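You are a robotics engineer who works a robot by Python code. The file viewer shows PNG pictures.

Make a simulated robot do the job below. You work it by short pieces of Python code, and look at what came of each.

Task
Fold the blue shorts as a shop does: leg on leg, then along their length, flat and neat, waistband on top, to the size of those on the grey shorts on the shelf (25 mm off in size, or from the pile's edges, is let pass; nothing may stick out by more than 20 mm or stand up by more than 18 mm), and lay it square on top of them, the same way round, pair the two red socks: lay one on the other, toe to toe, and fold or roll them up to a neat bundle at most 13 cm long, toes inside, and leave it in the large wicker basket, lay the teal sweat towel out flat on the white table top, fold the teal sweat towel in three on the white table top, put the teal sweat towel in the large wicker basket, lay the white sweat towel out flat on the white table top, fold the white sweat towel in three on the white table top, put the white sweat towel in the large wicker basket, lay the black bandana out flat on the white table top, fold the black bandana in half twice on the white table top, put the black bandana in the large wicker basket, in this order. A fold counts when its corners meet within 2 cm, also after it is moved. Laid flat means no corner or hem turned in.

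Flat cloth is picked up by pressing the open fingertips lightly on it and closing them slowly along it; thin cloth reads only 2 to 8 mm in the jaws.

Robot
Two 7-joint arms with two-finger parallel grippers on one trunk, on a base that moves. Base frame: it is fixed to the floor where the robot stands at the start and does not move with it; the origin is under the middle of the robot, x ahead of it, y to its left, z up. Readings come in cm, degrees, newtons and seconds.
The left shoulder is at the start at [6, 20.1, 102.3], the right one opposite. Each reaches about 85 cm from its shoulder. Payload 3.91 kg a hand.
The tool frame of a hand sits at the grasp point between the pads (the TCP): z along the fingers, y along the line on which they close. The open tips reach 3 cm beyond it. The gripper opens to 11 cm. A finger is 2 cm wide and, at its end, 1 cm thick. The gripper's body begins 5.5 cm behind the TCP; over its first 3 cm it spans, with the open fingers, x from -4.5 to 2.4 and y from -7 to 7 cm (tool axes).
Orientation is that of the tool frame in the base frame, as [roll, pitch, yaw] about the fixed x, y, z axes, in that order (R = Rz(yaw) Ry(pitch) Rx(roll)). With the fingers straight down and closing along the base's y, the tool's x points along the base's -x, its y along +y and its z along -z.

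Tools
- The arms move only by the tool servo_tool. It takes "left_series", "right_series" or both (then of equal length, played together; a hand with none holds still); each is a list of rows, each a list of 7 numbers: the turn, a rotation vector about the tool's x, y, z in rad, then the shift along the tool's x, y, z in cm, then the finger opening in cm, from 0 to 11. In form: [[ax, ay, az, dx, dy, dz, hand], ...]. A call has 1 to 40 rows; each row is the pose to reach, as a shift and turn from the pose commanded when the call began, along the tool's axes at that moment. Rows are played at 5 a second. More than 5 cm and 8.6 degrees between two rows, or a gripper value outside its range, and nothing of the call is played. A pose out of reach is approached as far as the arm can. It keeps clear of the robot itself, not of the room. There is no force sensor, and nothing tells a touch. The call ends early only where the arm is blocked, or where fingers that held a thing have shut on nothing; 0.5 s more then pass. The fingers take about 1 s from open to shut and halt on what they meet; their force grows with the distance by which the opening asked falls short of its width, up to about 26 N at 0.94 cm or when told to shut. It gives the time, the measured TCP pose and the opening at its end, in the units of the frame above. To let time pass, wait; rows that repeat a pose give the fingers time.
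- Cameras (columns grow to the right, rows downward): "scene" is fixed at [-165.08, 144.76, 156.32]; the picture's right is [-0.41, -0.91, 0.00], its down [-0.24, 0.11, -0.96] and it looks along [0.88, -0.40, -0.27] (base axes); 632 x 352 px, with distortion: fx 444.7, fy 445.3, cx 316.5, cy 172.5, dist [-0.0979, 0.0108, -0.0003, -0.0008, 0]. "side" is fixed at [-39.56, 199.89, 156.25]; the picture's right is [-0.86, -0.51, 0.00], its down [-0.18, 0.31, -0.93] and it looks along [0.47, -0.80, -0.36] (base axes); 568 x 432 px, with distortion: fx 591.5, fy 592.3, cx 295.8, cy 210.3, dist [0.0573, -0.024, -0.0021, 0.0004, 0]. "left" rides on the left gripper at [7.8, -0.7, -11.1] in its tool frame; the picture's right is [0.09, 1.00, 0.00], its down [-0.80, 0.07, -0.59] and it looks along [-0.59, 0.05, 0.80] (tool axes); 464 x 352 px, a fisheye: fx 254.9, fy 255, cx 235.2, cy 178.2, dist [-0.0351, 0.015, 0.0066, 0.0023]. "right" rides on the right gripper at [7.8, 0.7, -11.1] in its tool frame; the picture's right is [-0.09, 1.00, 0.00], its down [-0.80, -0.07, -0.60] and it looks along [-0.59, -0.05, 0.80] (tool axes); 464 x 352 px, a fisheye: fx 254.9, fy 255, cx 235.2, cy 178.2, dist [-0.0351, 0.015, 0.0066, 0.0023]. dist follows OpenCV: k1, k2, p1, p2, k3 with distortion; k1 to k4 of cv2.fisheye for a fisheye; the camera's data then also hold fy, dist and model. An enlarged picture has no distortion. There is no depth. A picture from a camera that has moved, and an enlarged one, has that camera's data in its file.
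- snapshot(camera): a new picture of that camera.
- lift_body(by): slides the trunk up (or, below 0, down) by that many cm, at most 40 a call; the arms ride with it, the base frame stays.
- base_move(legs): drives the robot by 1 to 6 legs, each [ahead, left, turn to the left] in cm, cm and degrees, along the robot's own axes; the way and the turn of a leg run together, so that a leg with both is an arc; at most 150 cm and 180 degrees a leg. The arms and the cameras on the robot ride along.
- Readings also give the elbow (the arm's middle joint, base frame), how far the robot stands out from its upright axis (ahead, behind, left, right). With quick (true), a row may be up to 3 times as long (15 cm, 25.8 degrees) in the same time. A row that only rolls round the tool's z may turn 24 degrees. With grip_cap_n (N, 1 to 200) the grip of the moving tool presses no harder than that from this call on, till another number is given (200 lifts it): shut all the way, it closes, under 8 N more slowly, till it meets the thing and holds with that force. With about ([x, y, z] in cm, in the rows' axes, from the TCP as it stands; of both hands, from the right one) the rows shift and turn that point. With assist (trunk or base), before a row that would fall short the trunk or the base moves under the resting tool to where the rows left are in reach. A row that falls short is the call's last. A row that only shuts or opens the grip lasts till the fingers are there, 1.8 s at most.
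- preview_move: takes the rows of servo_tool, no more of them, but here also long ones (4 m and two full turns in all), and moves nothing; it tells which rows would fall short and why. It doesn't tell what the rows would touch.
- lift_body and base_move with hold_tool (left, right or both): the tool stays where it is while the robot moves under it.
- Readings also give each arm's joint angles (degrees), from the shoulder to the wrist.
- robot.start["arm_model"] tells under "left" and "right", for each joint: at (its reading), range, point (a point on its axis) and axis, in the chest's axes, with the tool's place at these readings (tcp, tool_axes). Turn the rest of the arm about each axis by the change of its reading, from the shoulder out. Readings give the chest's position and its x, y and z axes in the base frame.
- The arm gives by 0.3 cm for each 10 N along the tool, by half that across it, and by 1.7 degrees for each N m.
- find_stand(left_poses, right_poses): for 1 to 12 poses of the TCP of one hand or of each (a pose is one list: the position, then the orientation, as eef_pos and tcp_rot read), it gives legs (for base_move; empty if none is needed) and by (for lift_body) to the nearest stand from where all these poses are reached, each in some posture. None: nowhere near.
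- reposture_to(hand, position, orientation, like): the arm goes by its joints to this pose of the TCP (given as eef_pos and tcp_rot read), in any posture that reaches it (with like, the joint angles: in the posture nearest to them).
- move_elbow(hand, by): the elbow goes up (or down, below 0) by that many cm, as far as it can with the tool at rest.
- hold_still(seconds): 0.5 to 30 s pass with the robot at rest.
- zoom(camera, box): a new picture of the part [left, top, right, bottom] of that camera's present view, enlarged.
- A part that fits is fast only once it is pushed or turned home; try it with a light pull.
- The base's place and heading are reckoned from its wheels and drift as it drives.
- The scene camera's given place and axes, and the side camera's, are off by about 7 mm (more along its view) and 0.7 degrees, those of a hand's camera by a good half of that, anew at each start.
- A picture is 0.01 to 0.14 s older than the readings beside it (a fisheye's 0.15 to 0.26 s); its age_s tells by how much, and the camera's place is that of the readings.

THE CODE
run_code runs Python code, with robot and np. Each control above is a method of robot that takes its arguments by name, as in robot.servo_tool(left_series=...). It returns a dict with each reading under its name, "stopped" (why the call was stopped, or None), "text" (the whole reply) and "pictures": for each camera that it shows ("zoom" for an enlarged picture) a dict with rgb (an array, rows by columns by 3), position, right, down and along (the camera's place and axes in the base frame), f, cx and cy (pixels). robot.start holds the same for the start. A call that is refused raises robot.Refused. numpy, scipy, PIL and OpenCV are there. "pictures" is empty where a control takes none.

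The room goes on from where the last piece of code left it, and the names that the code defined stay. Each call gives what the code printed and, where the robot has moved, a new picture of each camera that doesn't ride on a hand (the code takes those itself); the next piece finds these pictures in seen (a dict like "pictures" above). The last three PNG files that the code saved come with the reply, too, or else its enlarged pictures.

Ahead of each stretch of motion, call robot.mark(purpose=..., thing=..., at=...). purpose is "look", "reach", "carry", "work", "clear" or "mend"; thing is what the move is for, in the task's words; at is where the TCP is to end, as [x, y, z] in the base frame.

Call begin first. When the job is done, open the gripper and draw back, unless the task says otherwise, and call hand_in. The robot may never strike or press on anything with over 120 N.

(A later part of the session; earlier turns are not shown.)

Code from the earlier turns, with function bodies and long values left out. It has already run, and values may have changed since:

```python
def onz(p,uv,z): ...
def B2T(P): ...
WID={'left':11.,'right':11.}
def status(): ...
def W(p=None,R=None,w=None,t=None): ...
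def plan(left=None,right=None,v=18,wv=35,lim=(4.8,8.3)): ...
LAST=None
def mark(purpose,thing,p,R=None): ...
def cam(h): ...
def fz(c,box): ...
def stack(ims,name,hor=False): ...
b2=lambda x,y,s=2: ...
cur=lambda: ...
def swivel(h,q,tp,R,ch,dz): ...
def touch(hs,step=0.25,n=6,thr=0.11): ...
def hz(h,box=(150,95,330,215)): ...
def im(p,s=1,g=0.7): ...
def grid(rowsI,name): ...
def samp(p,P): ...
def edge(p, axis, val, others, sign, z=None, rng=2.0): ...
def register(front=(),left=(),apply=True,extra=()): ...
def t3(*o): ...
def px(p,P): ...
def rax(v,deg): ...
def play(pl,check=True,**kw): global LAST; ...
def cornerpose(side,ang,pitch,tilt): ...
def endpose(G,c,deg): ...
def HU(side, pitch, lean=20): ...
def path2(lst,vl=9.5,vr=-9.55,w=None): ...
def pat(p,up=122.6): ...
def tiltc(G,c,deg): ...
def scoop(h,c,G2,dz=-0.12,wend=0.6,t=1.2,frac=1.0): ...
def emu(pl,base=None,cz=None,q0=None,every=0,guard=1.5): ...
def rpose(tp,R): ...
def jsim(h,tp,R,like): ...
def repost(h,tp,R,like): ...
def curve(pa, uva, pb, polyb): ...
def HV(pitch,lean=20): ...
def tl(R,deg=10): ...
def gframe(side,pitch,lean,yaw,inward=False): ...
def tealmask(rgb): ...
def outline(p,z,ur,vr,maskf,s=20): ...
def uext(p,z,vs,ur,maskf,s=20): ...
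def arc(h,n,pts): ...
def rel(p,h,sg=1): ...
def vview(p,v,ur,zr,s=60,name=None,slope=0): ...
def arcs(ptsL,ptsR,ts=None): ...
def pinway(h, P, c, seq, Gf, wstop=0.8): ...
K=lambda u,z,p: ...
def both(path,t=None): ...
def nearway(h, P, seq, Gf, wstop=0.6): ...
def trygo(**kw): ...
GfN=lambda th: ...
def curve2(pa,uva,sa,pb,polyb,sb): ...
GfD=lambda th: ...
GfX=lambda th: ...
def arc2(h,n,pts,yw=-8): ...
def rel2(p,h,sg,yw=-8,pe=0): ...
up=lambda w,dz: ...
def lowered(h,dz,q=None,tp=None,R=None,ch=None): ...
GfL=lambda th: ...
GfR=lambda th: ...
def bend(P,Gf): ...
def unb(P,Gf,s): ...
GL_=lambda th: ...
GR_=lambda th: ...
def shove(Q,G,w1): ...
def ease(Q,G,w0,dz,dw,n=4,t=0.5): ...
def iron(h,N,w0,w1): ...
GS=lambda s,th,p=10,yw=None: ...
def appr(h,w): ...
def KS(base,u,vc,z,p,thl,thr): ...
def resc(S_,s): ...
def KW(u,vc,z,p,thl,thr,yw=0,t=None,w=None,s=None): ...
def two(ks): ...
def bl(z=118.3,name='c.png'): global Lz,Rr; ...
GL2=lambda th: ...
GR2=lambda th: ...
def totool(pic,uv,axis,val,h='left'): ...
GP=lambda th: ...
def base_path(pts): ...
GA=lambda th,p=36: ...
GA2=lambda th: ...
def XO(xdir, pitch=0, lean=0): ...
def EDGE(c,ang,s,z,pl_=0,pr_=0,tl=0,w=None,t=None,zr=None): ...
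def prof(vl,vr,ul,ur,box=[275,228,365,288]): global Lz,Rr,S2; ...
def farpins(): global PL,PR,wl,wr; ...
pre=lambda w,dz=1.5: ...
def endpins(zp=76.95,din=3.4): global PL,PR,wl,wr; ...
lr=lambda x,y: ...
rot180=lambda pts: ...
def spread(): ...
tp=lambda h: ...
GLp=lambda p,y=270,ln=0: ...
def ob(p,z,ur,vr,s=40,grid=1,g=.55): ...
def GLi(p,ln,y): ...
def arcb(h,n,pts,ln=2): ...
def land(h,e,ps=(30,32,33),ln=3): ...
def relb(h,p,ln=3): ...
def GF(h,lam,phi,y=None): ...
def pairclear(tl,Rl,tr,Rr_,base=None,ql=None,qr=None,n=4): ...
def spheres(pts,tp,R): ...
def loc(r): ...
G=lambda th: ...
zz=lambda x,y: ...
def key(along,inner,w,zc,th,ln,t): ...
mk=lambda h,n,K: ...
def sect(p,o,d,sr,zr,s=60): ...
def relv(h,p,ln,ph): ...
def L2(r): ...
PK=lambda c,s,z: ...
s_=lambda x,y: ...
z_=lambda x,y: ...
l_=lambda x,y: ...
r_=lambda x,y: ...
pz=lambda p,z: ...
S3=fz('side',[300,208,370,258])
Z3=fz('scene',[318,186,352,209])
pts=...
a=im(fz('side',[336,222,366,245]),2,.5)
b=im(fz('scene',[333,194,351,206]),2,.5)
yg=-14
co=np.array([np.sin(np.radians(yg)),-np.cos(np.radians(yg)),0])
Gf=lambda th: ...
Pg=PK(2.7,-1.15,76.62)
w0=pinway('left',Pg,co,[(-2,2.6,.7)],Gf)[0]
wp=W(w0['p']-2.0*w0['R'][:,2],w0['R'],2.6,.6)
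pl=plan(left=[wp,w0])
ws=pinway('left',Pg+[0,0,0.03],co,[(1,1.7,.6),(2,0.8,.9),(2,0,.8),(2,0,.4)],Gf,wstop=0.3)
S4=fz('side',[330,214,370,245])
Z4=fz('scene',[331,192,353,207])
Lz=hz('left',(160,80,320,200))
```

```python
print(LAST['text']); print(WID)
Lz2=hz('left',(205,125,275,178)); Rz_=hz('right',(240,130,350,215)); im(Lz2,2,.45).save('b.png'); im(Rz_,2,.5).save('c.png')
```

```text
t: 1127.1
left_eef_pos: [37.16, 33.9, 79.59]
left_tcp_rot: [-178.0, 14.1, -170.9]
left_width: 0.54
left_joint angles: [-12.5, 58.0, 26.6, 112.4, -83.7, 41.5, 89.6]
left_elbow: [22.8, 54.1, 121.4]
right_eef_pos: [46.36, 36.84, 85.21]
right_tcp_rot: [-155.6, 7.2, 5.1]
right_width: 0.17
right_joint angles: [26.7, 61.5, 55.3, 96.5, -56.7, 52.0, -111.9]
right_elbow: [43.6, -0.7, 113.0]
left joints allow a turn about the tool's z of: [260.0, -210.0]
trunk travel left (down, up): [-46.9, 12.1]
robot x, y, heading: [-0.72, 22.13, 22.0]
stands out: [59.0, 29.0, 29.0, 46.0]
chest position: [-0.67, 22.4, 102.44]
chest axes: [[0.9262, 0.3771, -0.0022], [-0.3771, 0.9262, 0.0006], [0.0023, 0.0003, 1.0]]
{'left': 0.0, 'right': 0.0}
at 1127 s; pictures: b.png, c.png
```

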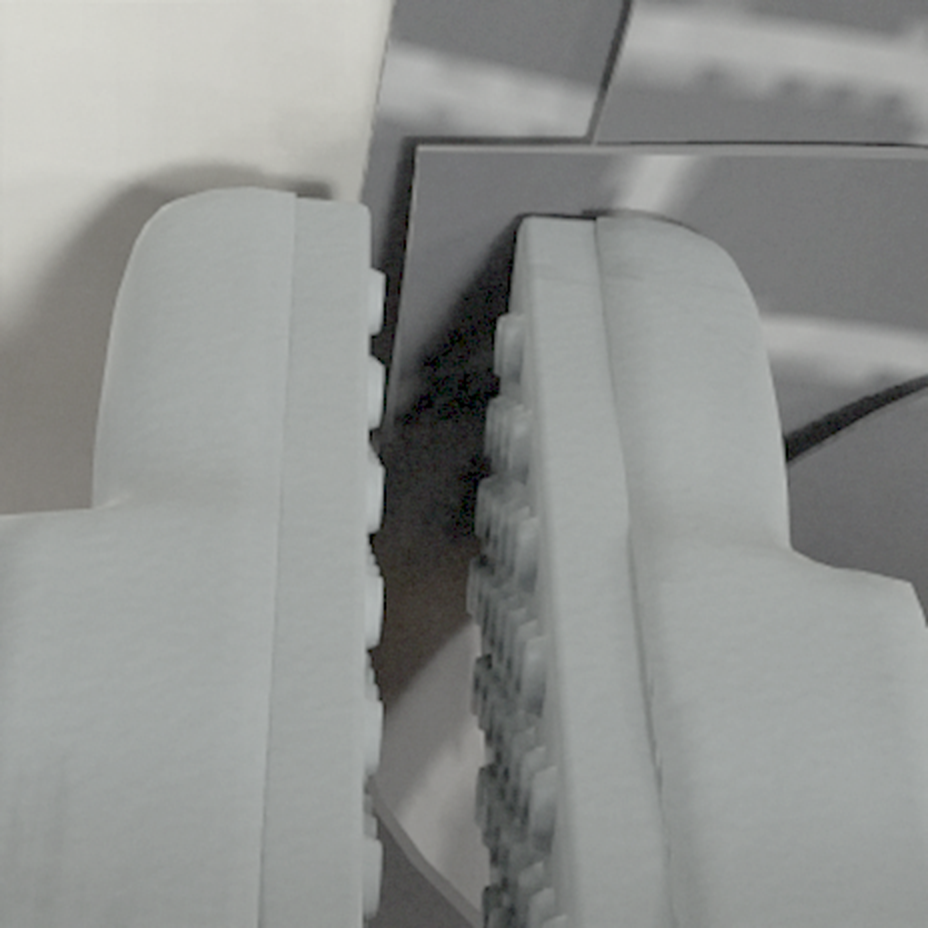

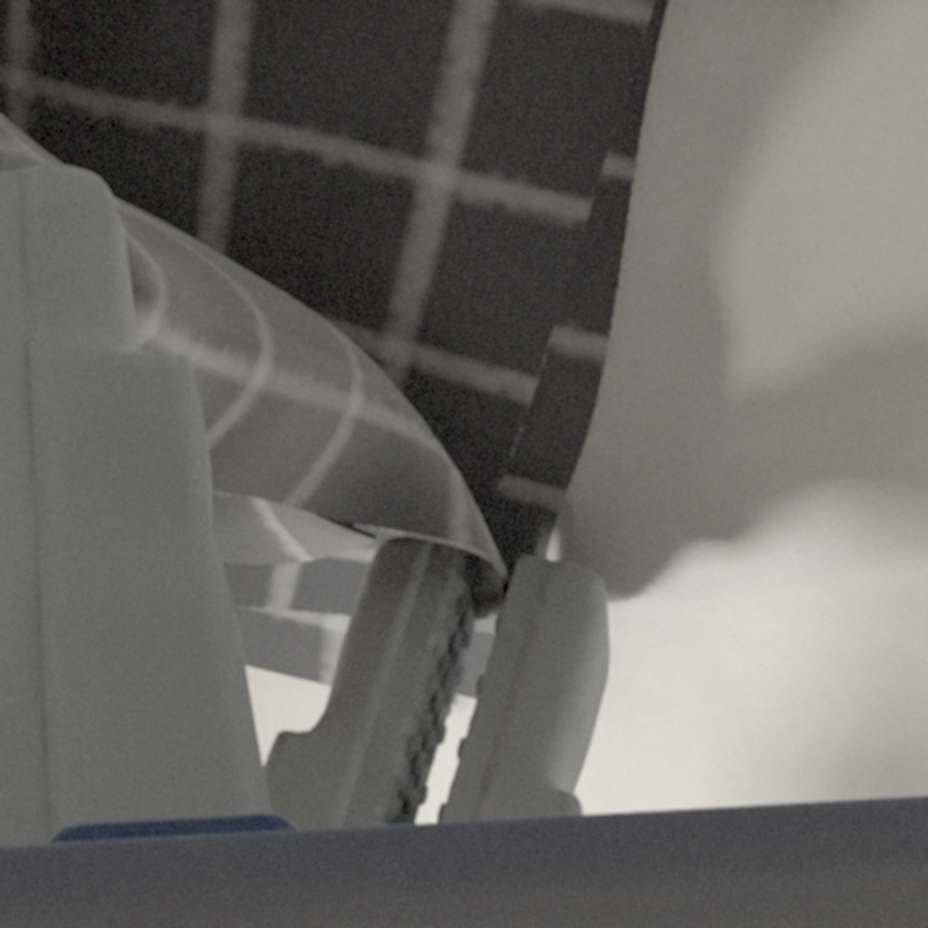

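```python
f=lambda x,y:b2(x,y,1.5); g=lambda x,y:b2(x,y-651,1.5)
pts={'bottom':((654,489),(695,967),(448,257)),'second':((643,512),(652,978),(553,253)),'inner':((546,458),(650,940),(440,415))}
for k,(a,b,c) in pts.items(): print(k,L2(t3((S4,f(*a)),(Z4,g(*b)),(Lz,b2(*c)))),'| no scene',L2(t3((S4,f(*a)),(Lz,b2(*c))))[0])
print('outer',L2(t3((S4,f(437,477)),(Z4,g(560,912)))))
S5=fz('side',[300,208,370,258]); Z5=fz('scene',[318,186,352,209]); Rr=cam('right'); Rz2=hz('right',(150,50,350,220)); Lf=cam('left')
stack([im(S5,2,.5),im(Z5,2,.5)],'a.png'); im(Rz2,2,.5).save('b.png')
```

```text
bottom ('c -0.24 s -0.36 z 75.90', array([44.25, 17.87, 75.9 ]), [0.07, 0.08, 0.13]) | no scene c -0.25 s -0.39 z 75.98
second ('c -0.50 s -1.50 z 75.89', array([44.42, 19.03, 75.89]), [0.18, 0.21, 0.12]) | no scene c -0.56 s -1.39 z 76.01
inner ('c 1.54 s -0.68 z 76.13', array([46.03, 17.53, 76.13]), [0.09, 0.12, 0.15]) | no scene c 1.52 s -0.70 z 76.23
outer ('c 2.28 s -2.91 z 76.64', array([47.53, 19.35, 76.64]), [0.16, 0.16])
at 1127 s; pictures: a.png, b.png
```

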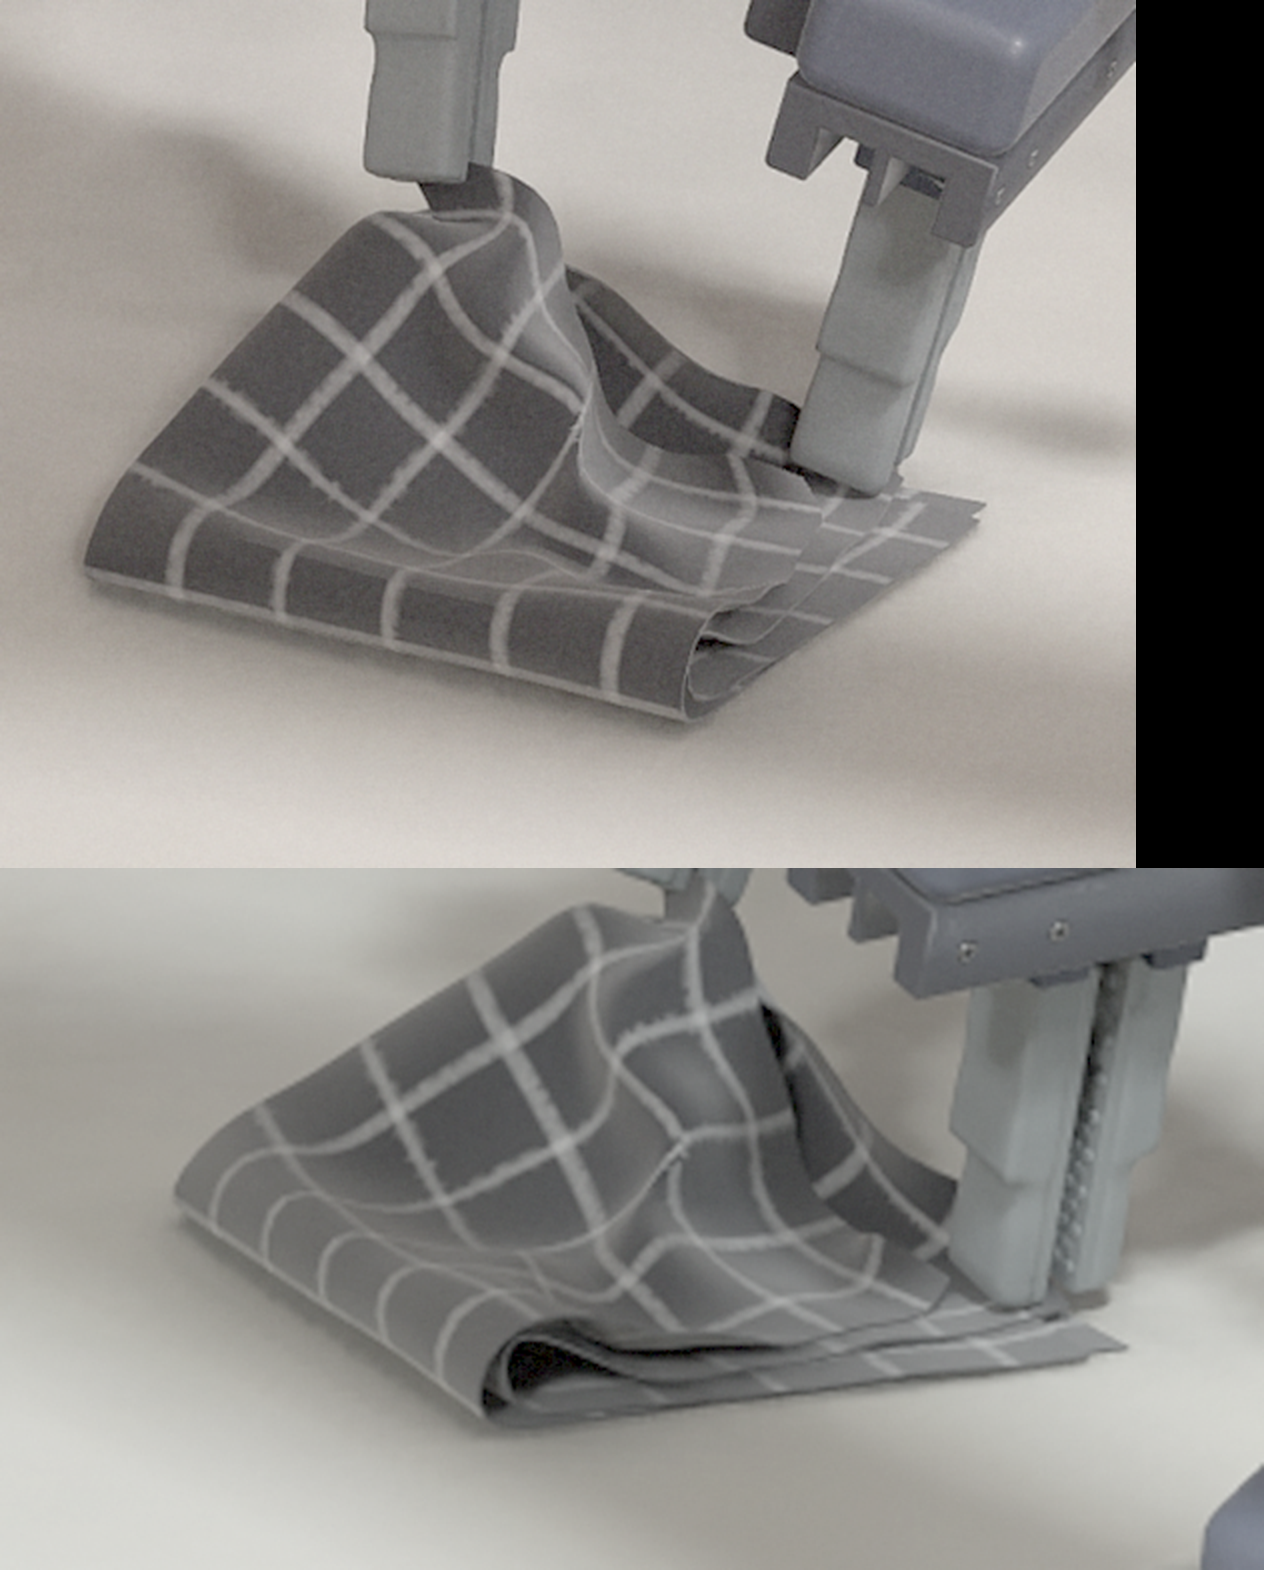

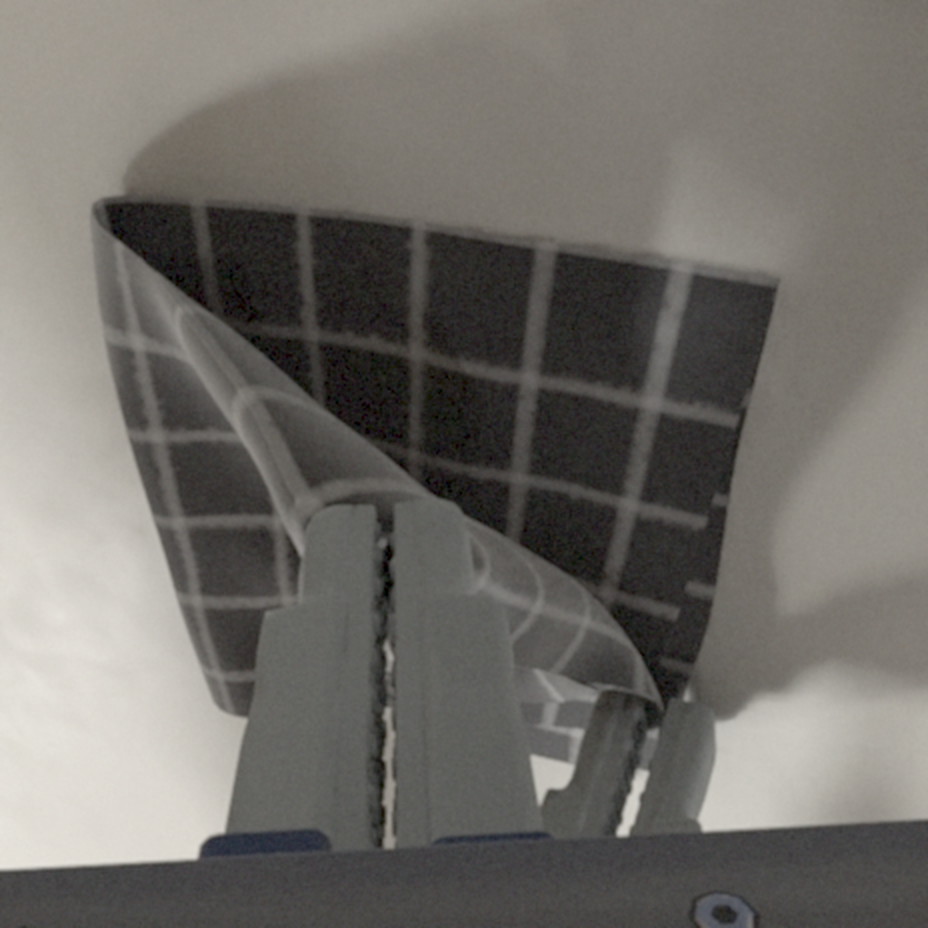

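```python
print('base far corner',L2((B2T(onz(Rz2,np.array([b2(779,279)]),75.95)[0]),0)))
GL_=lambda ln,ph,y=-14:GF('left',ln,ph,y)
Lw=[W(PK(2.6,-1.1,77.6),GL_(14,0),t=.6),W(PK(1.7,-1.2,79.2),GL_(12,6,-16),t=.7),W(PK(0.95,-1.1,79.5),GL_(10,10,-18),t=.6)]
Rw=[W(PK(11.2,-4.6,82.4),GF('right',8,26)),W(PK(11.8,-3.4,81.4),GF('right',8,32)),W(PK(12.3,-2.5,80.2),GF('right',7,37))]
pl=plan(left=Lw,right=Rw); emu(pl,guard=1.0)
mark('mend','black bandana',Lw[-1]['p'],Lw[-1]['R'])
try: play(pl)
except RuntimeError as e: print(e)
status()
S5=fz('side',[300,208,370,258]); Z5=fz('scene',[318,186,352,209]); Lz=hz('left',(130,60,360,220)); Rz2=hz('right',(130,50,350,220))
stack([im(S5,2,.5),im(Z5,2,.5)],'a.png'); im(Lz,2,.5).save('b.png'); im(Rz2,2,.5).save('c.png')
```

```text
base far corner ('c 13.10 s -0.18 z 75.95', array([56.65, 12.92, 75.95]), 0)
left rows 12 q [-19.  57.  29. 109. -73.  56.  80.] elbow [ 40.  39. 123.] wrist [ 41.  16. 102.] err 0.03 {}
right rows 12 q [  41.   67.   59.  101.  -58.   41. -123.] elbow [ 36. -23. 108.] wrist [54.  1. 99.] err 0.02 {'table': 7.4}
arm-arm 3.4
t 1130.1 base [ 7.11 21.26] -0.5 chest z 102.45
  left tip [45.68 18.09 79.41] dev [ 0.05 -0.05 -0.09] 0.16 w 0.17 elbow [ 40.23  39.22 122.6 ] q [-18.5, 57.5, 29.2, 109.3, -73.2, 56.8, 80.1]
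  right tip [56.63 15.45 80.05] dev [-0.1   0.07 -0.15] 0.29 w 0.17 elbow [ 36.22 -22.44 108.2 ] q [40.9, 66.5, 58.6, 101.1, -57.6, 40.8, -123.0]
at 1130 s; pictures: scene, side, a.png, b.png, c.png
```

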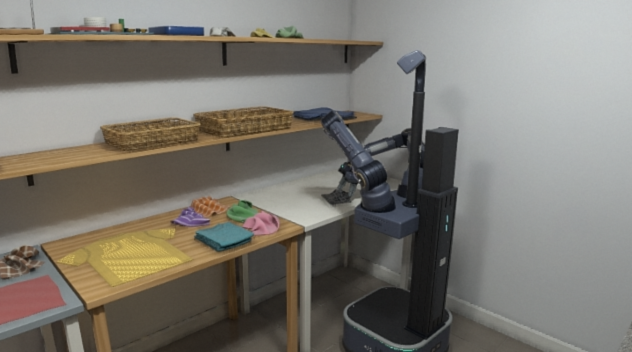

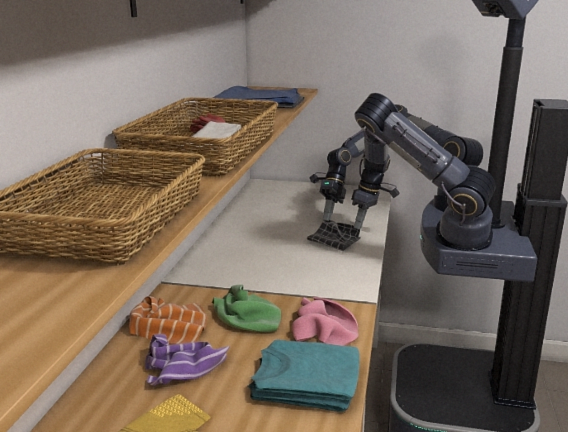

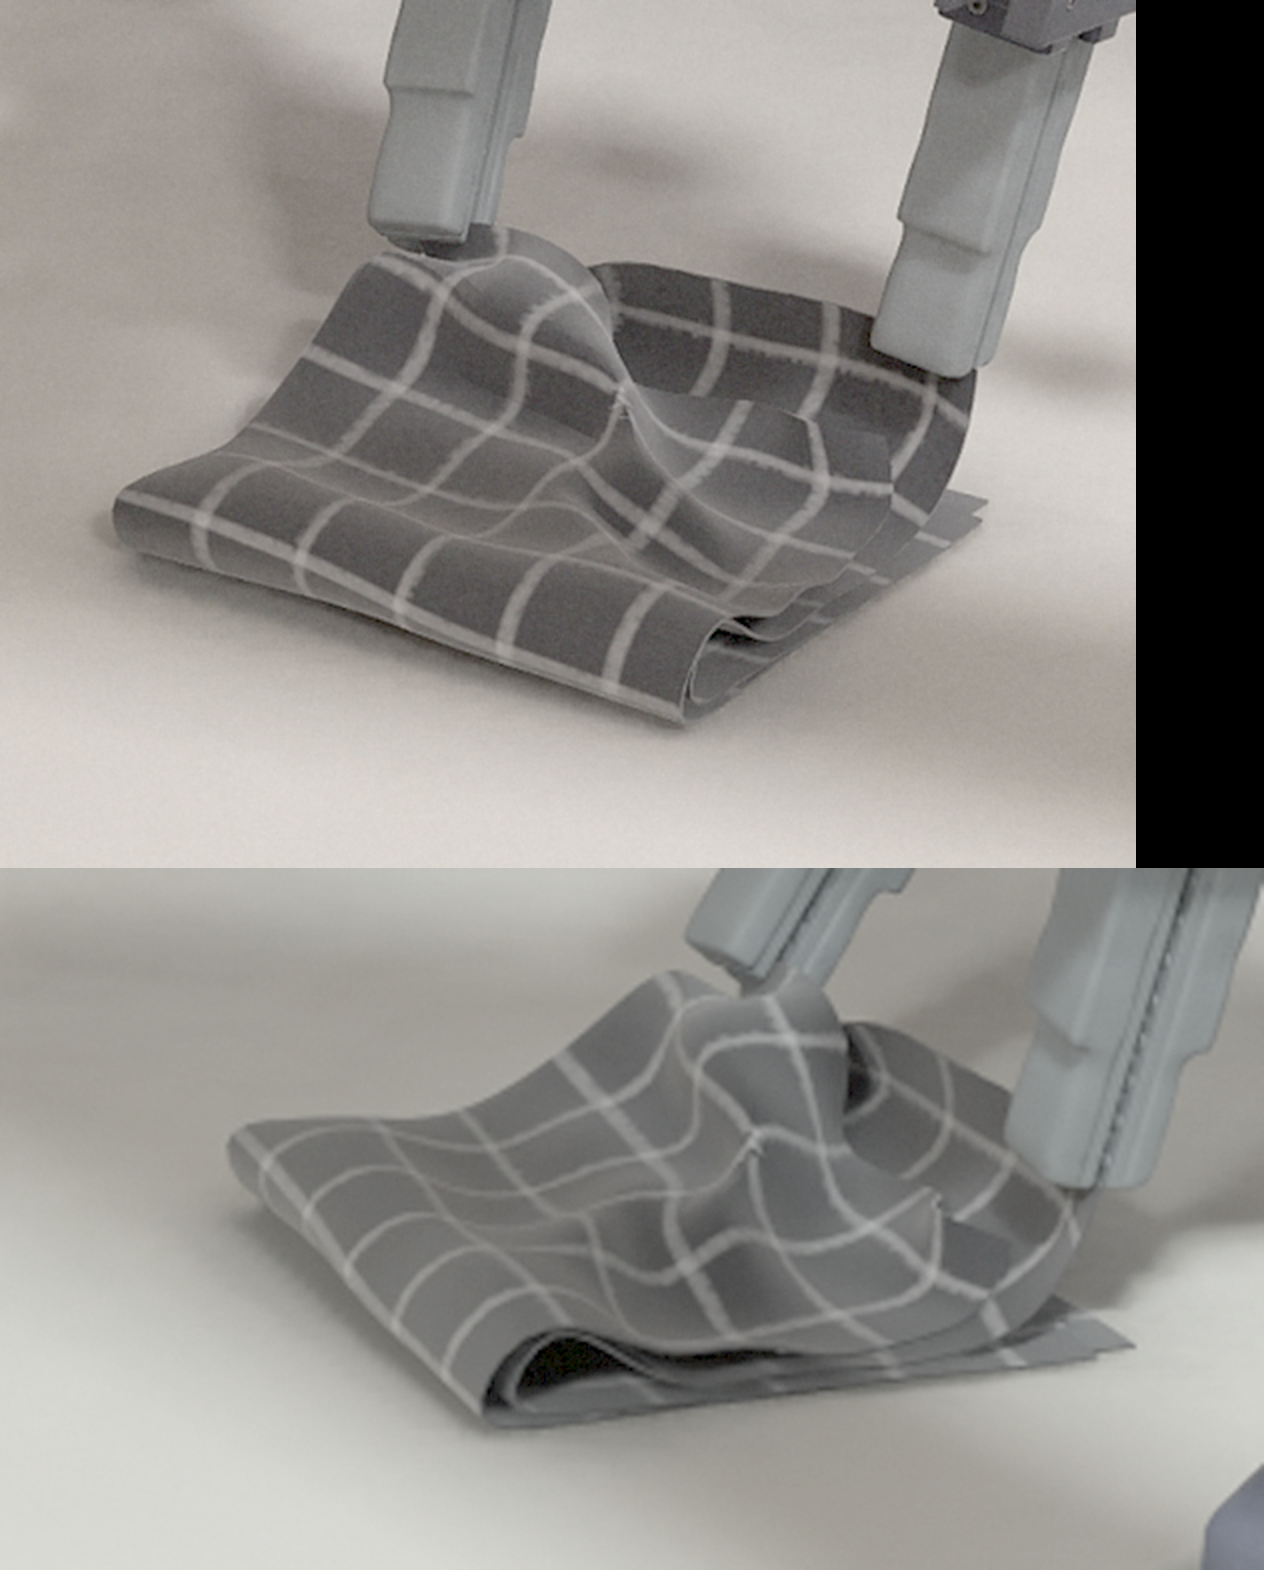

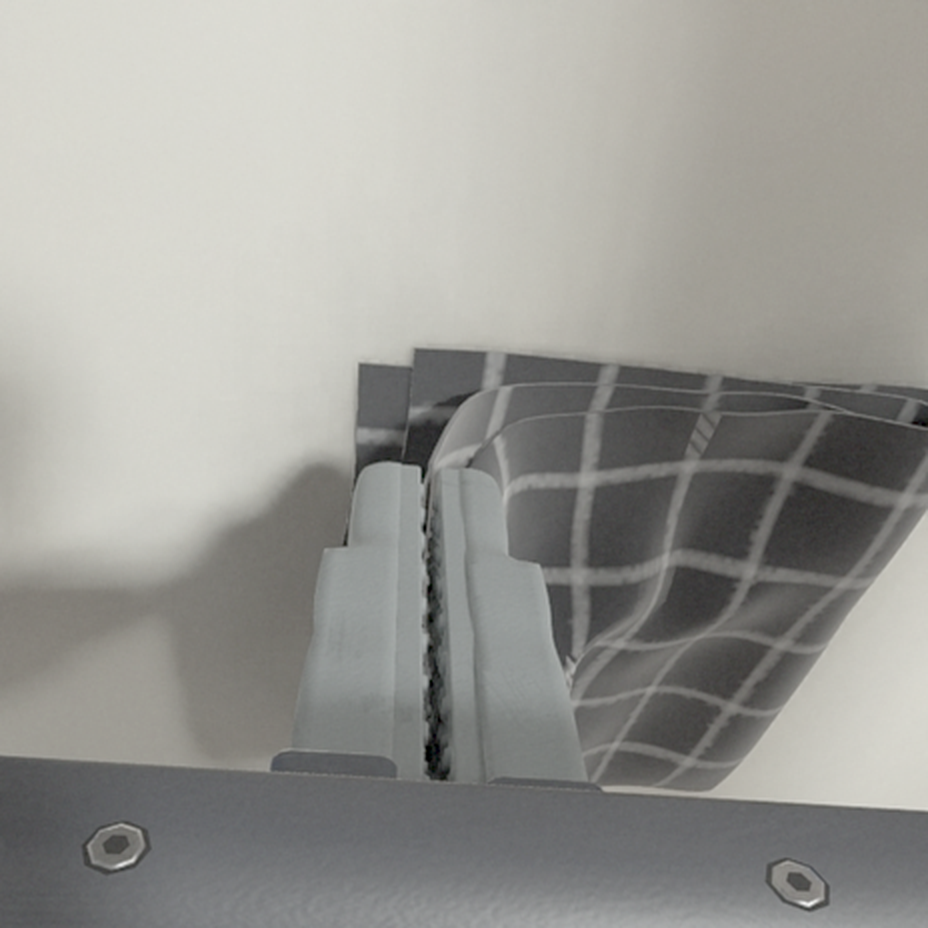

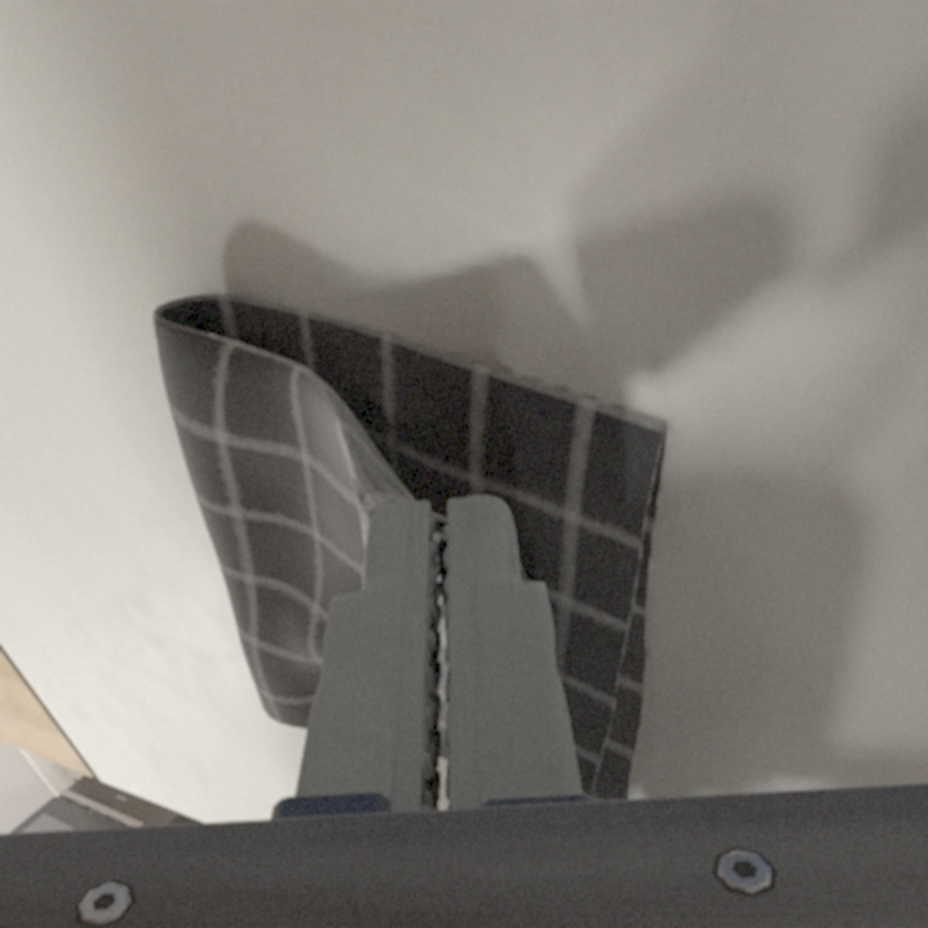

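```python
g=lambda x,y:b2(x,y-868)
for k,a,b in [('C g3',(719,280),(945,1060)),('C g4',(612,265),(866,1024)),('D corner',(888,437),(1010,1240)),('D g1',(808,420),(937,1195)),('D g4',(592,288),(845,1040)),('D g5',(503,230),(790,975)),('crease peak',(385,252),(668,970)),('crease g3',(303,348),(560,1050)),('far apex',(116,497),(236,1125)),('near apex',(683,712),(484,1408)),('A',(989,503),(1137,1346)),('B',(983,520),(1098,1357))]:
    print(k,L2(t3((S5,b2(*a)),(Z5,g(*b)))))
a=im(fz('side',[318,216,344,236]),2,.5); b=im(fz('scene',[330,186,344,195]),2,.5); stack([a,b],'a.png')
```

```text
C g3 ('c 5.58 s -1.34 z 79.94', array([50.04, 16.7 , 79.94]), [0.05, 0.05])
C g4 ('c 7.79 s -1.94 z 80.04', array([52.32, 16.47, 80.04]), [0.02, 0.02])
D corner ('c 1.14 s -2.18 z 77.76', array([46.2 , 19.08, 77.76]), [0.0, 0.0])
D g1 ('c 2.56 s -3.05 z 78.23', array([47.83, 19.38, 78.23]), [0.09, 0.09])
D g4 ('c 8.07 s -2.25 z 79.62', array([52.69, 16.65, 79.62]), [0.03, 0.03])
D g5 ('c 10.14 s -2.40 z 80.44', array([54.68, 16.06, 80.44]), [0.06, 0.06])
crease peak ('c 11.99 s -4.14 z 80.17', array([57.03, 17.02, 80.17]), [0.03, 0.03])
crease g3 ('c 12.86 s -6.03 z 78.49', array([58.52, 18.47, 78.49]), [0.02, 0.02])
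far apex ('c 13.38 s -12.74 z 77.54', array([61.41, 24.55, 77.54]), [0.05, 0.05])
near apex ('c -0.21 s -13.74 z 76.40', array([49.08, 30.35, 76.4 ]), [0.01, 0.01])
A ('c -0.26 s -0.16 z 75.84', array([44.16, 17.69, 75.84]), [0.0, 0.0])
B ('c -0.62 s -1.16 z 75.89', array([44.19, 18.76, 75.89]), [0.02, 0.02])
at 1130 s; pictures: a.png
```

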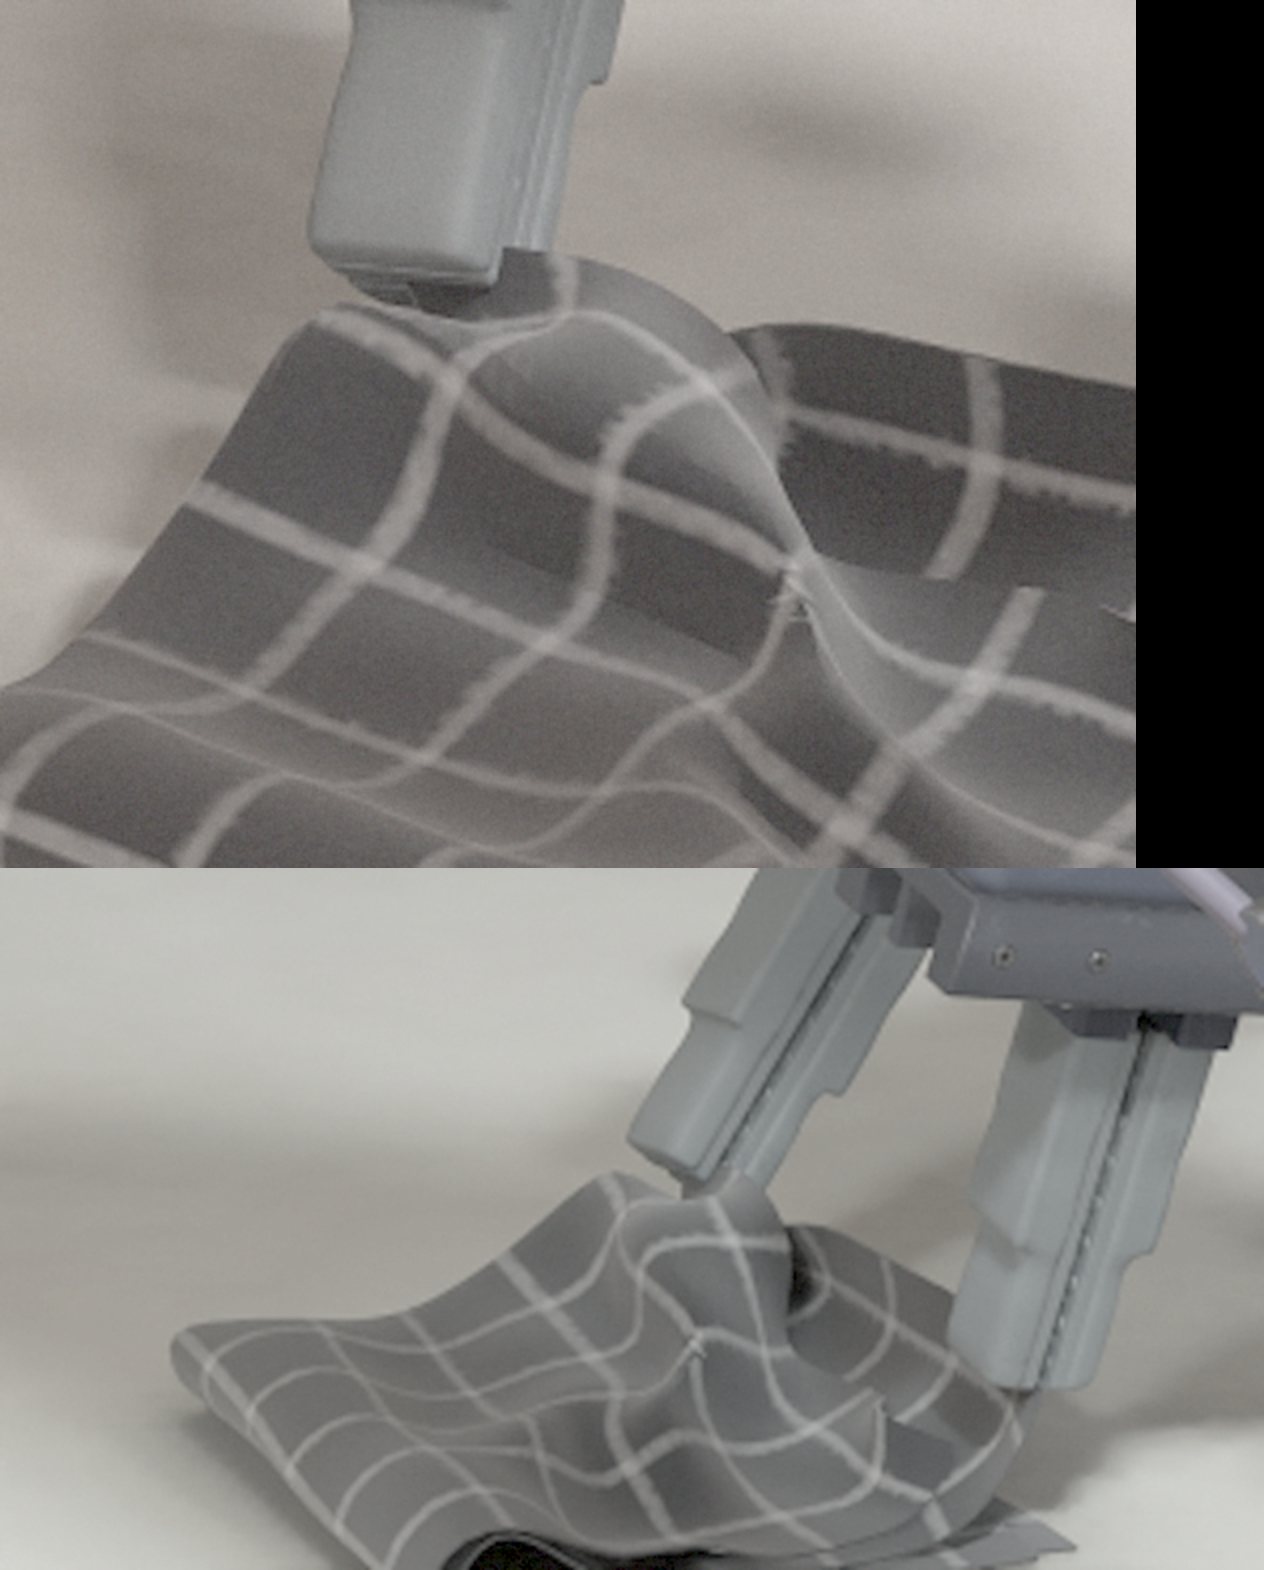

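```python
pL=PK(0.72,-0.75,76.85)
Lw=[W(PK(0.72,-0.8,78.2),GF('left',8,22),t=.7)]+relv('left',pL,6,30)
pR=PK(12.6,-1.35,77.2)
Rw=[W(PK(12.55,-1.7,78.7),GF('right',6,42)),W(pR,GF('right',6,45))]+[W()]*3
pl=plan(left=Lw,right=Rw); emu(pl,guard=1.0)
mark('mend','black bandana',pL,Lw[1]['R'])
try: play(pl)
except RuntimeError as e: print(e)
status()
def look():
    global S5,Z5,Lz,Rz2
    S5=fz('side',[300,208,370,258]); Z5=fz('scene',[318,186,352,209]); Lz=hz('left',(130,60,360,220)); Rz2=hz('right',(130,50,350,220))
    stack([im(S5,2,.5),im(Z5,2,.5)],'a.png'); im(Lz,2,.5).save('b.png'); im(Rz2,2,.5).save('c.png')
look()
```

```text
left rows 20 q [-15.  58.  33. 107. -68.  57.  72.] elbow [ 41.  40. 122.] wrist [ 42.  15. 103.] err 0.04 {'table': 5.3}
right rows 20 q [  49.   73.   59.  102.  -59.   35. -132.] elbow [ 34. -25. 103.] wrist [53. -2. 94.] err 0.02 {'table': 2.9, 'rwall': 5.3}
arm-arm 4.3
t 1134.4 base [ 7.11 21.26] -0.6 chest z 102.41
  left tip [44.86 16.57 80.2 ] dev [ 0.04 -0.11 -0.05] 0.31 w 4.37 elbow [ 40.61  40.15 122.1 ] q [-16.2, 57.7, 32.8, 106.8, -67.3, 57.2, 71.9]
  right tip [56.48 14.28 77.14] dev [-0.12  0.08 -0.06] 0.29 w 0.17 elbow [ 33.91 -25.16 103.2 ] q [49.2, 73.2, 59.2, 102.4, -59.1, 34.6, -132.0]
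at 1134 s; pictures: scene, side, a.png, b.png, c.png
```

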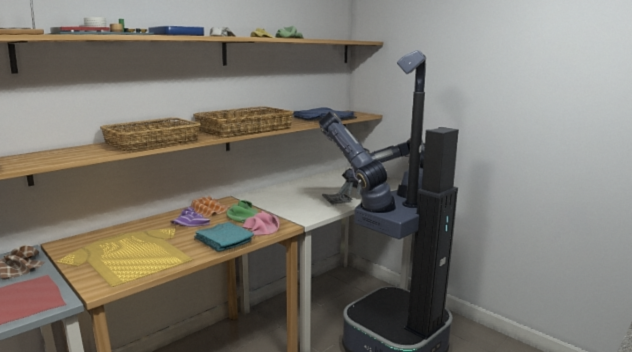

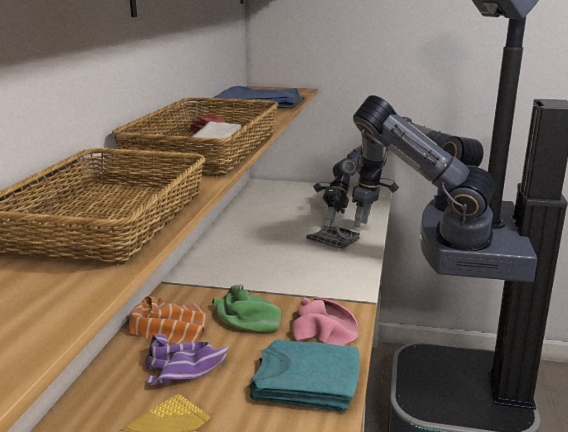

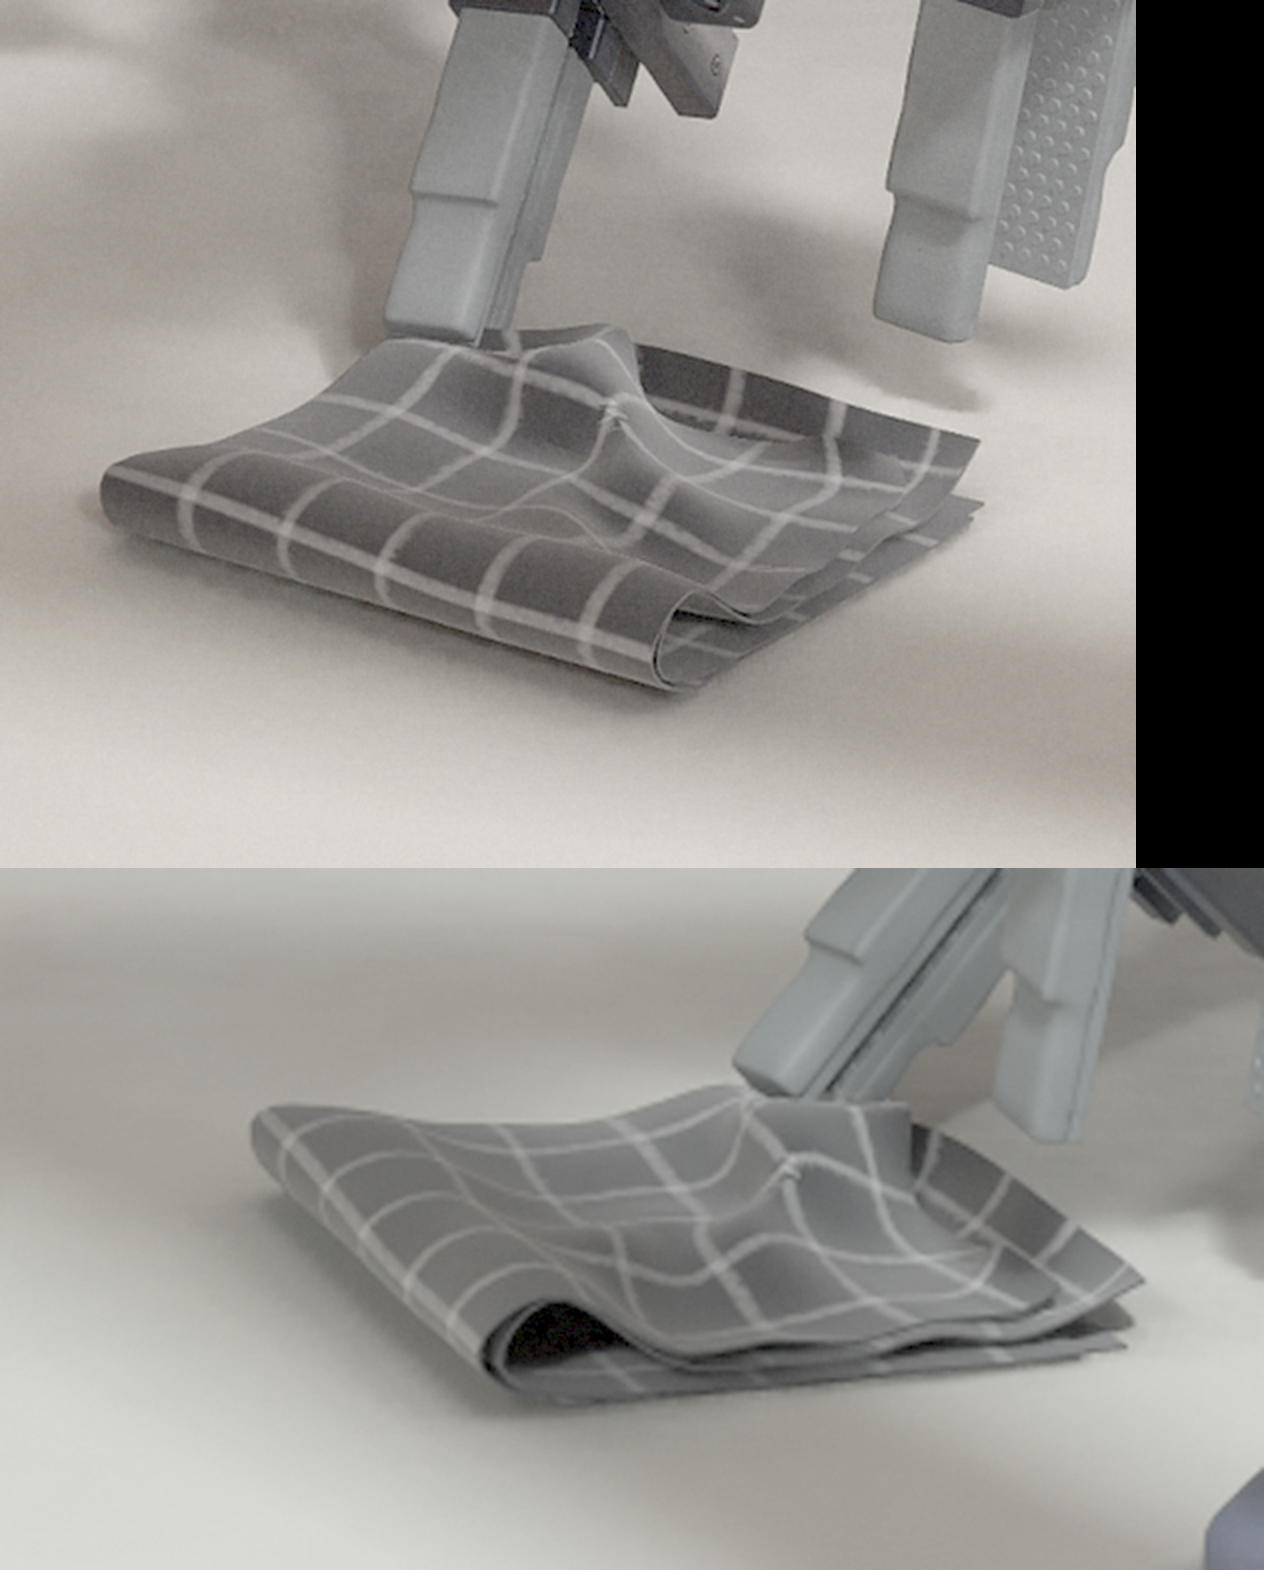

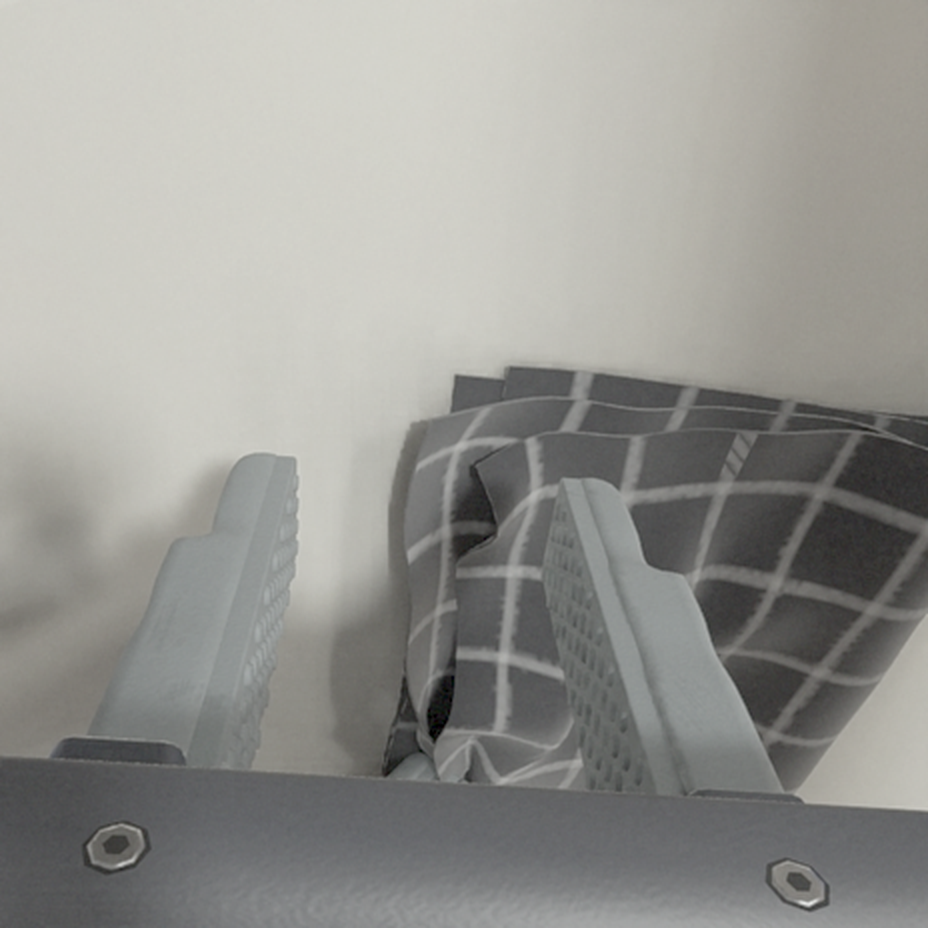

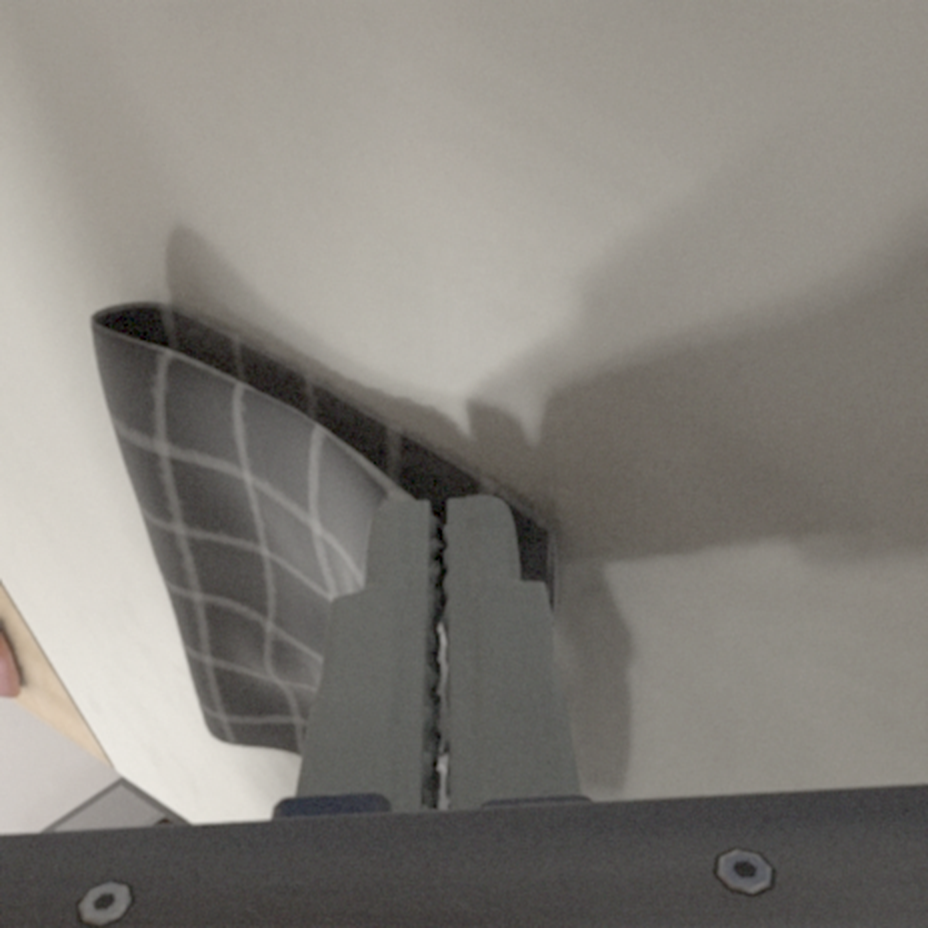

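```python
def m3(d):
    for k,v in d.items():
        o=[]
        if v[0]: o.append((S5,b2(*v[0])))
        if v[1]: o.append((Z5,b2(v[1][0],v[1][1]-868)))
        if len(v)>2 and v[2]: o.append((Lz,b2(*v[2])))
        if len(v)>3 and v[3]: o.append((Rz2,b2(*v[3])))
        r=t3(*o); M[k]=r[0]; print(k,L2(r)[0],r[0],r[1])
M={}
m3({'A':((985,504),(1130,1346),(455,375)),'B':((973,519),(1085,1356),(508,367)),'C':((980,440),(1146,1281),(428,421)),'D':((915,463),(1055,1283),(474,466)),'Dg1':((830,437),(997,1243),(497,532)),'far apex':((103,478),(253,1122),None,(93,320)),'near apex':((652,660),(480,1362))})
```

```text
A c -0.09 s -0.33 z 75.91 [44.38 17.79 75.91] [0.15, 0.14, 0.28]
B c -0.35 s -1.42 z 75.98 [44.53 18.9  75.98] [0.14, 0.17, 0.28]
C c 0.39 s 0.28 z 76.99 [44.61 17.05 76.99] [0.16, 0.13, 0.26]
D c 1.47 s -0.93 z 76.75 [46.05 17.79 76.75] [0.34, 0.14, 0.35]
Dg1 c 2.99 s -1.52 z 77.17 [47.68 17.8  77.17] [0.19, 0.13, 0.3]
far apex c 14.18 s -12.06 z 77.45 [61.92 23.63 77.45] [0.07, 0.13, 0.16]
near apex c 0.70 s -13.38 z 77.06 [49.8  29.69 77.06] [0.11, 0.11]
at 1134 s; pictures: none, as the robot has not moved
```

```python
pR=PK(12.2,-1.45,76.95)
Rw=relv('right',pR,6,44)
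Rw[-1]=W(Rw[-1]['p']+[0,0,0.8],GF('right',6,18),4.4,.8)
pl=plan(right=Rw); emu(pl,guard=1.0)
mark('clear','black bandana',Rw[-1]['p'],Rw[-1]['R'])
try: play(pl)
except RuntimeError as e: print(e)
status(); look()
```

```text
right rows 17 q [  28.   58.   52.   98.  -58.   54. -113.] elbow [ 38. -18. 114.] wrist [ 55.   6. 103.] err 0.03 {'table': 2.8, 'rwall': 5.4}
arm-arm 3.8
t 1138.3 base [ 7.11 21.26] -0.5 chest z 102.54
  left tip [44.88 16.58 80.19] dev [ 0.05 -0.1  -0.06] 0.4 w 4.37 elbow [ 40.61  40.15 122.2 ] q [-16.3, 57.9, 32.7, 106.8, -67.5, 57.2, 72.1]
  right tip [55.66 13.22 81.01] dev [-0.13  0.01 -0.14] 0.53 w 4.33 elbow [ 37.89 -18.15 114.2 ] q [29.5, 58.6, 52.7, 98.7, -58.6, 53.8, -112.1]
at 1138 s; pictures: scene, side, a.png, b.png, c.png
```

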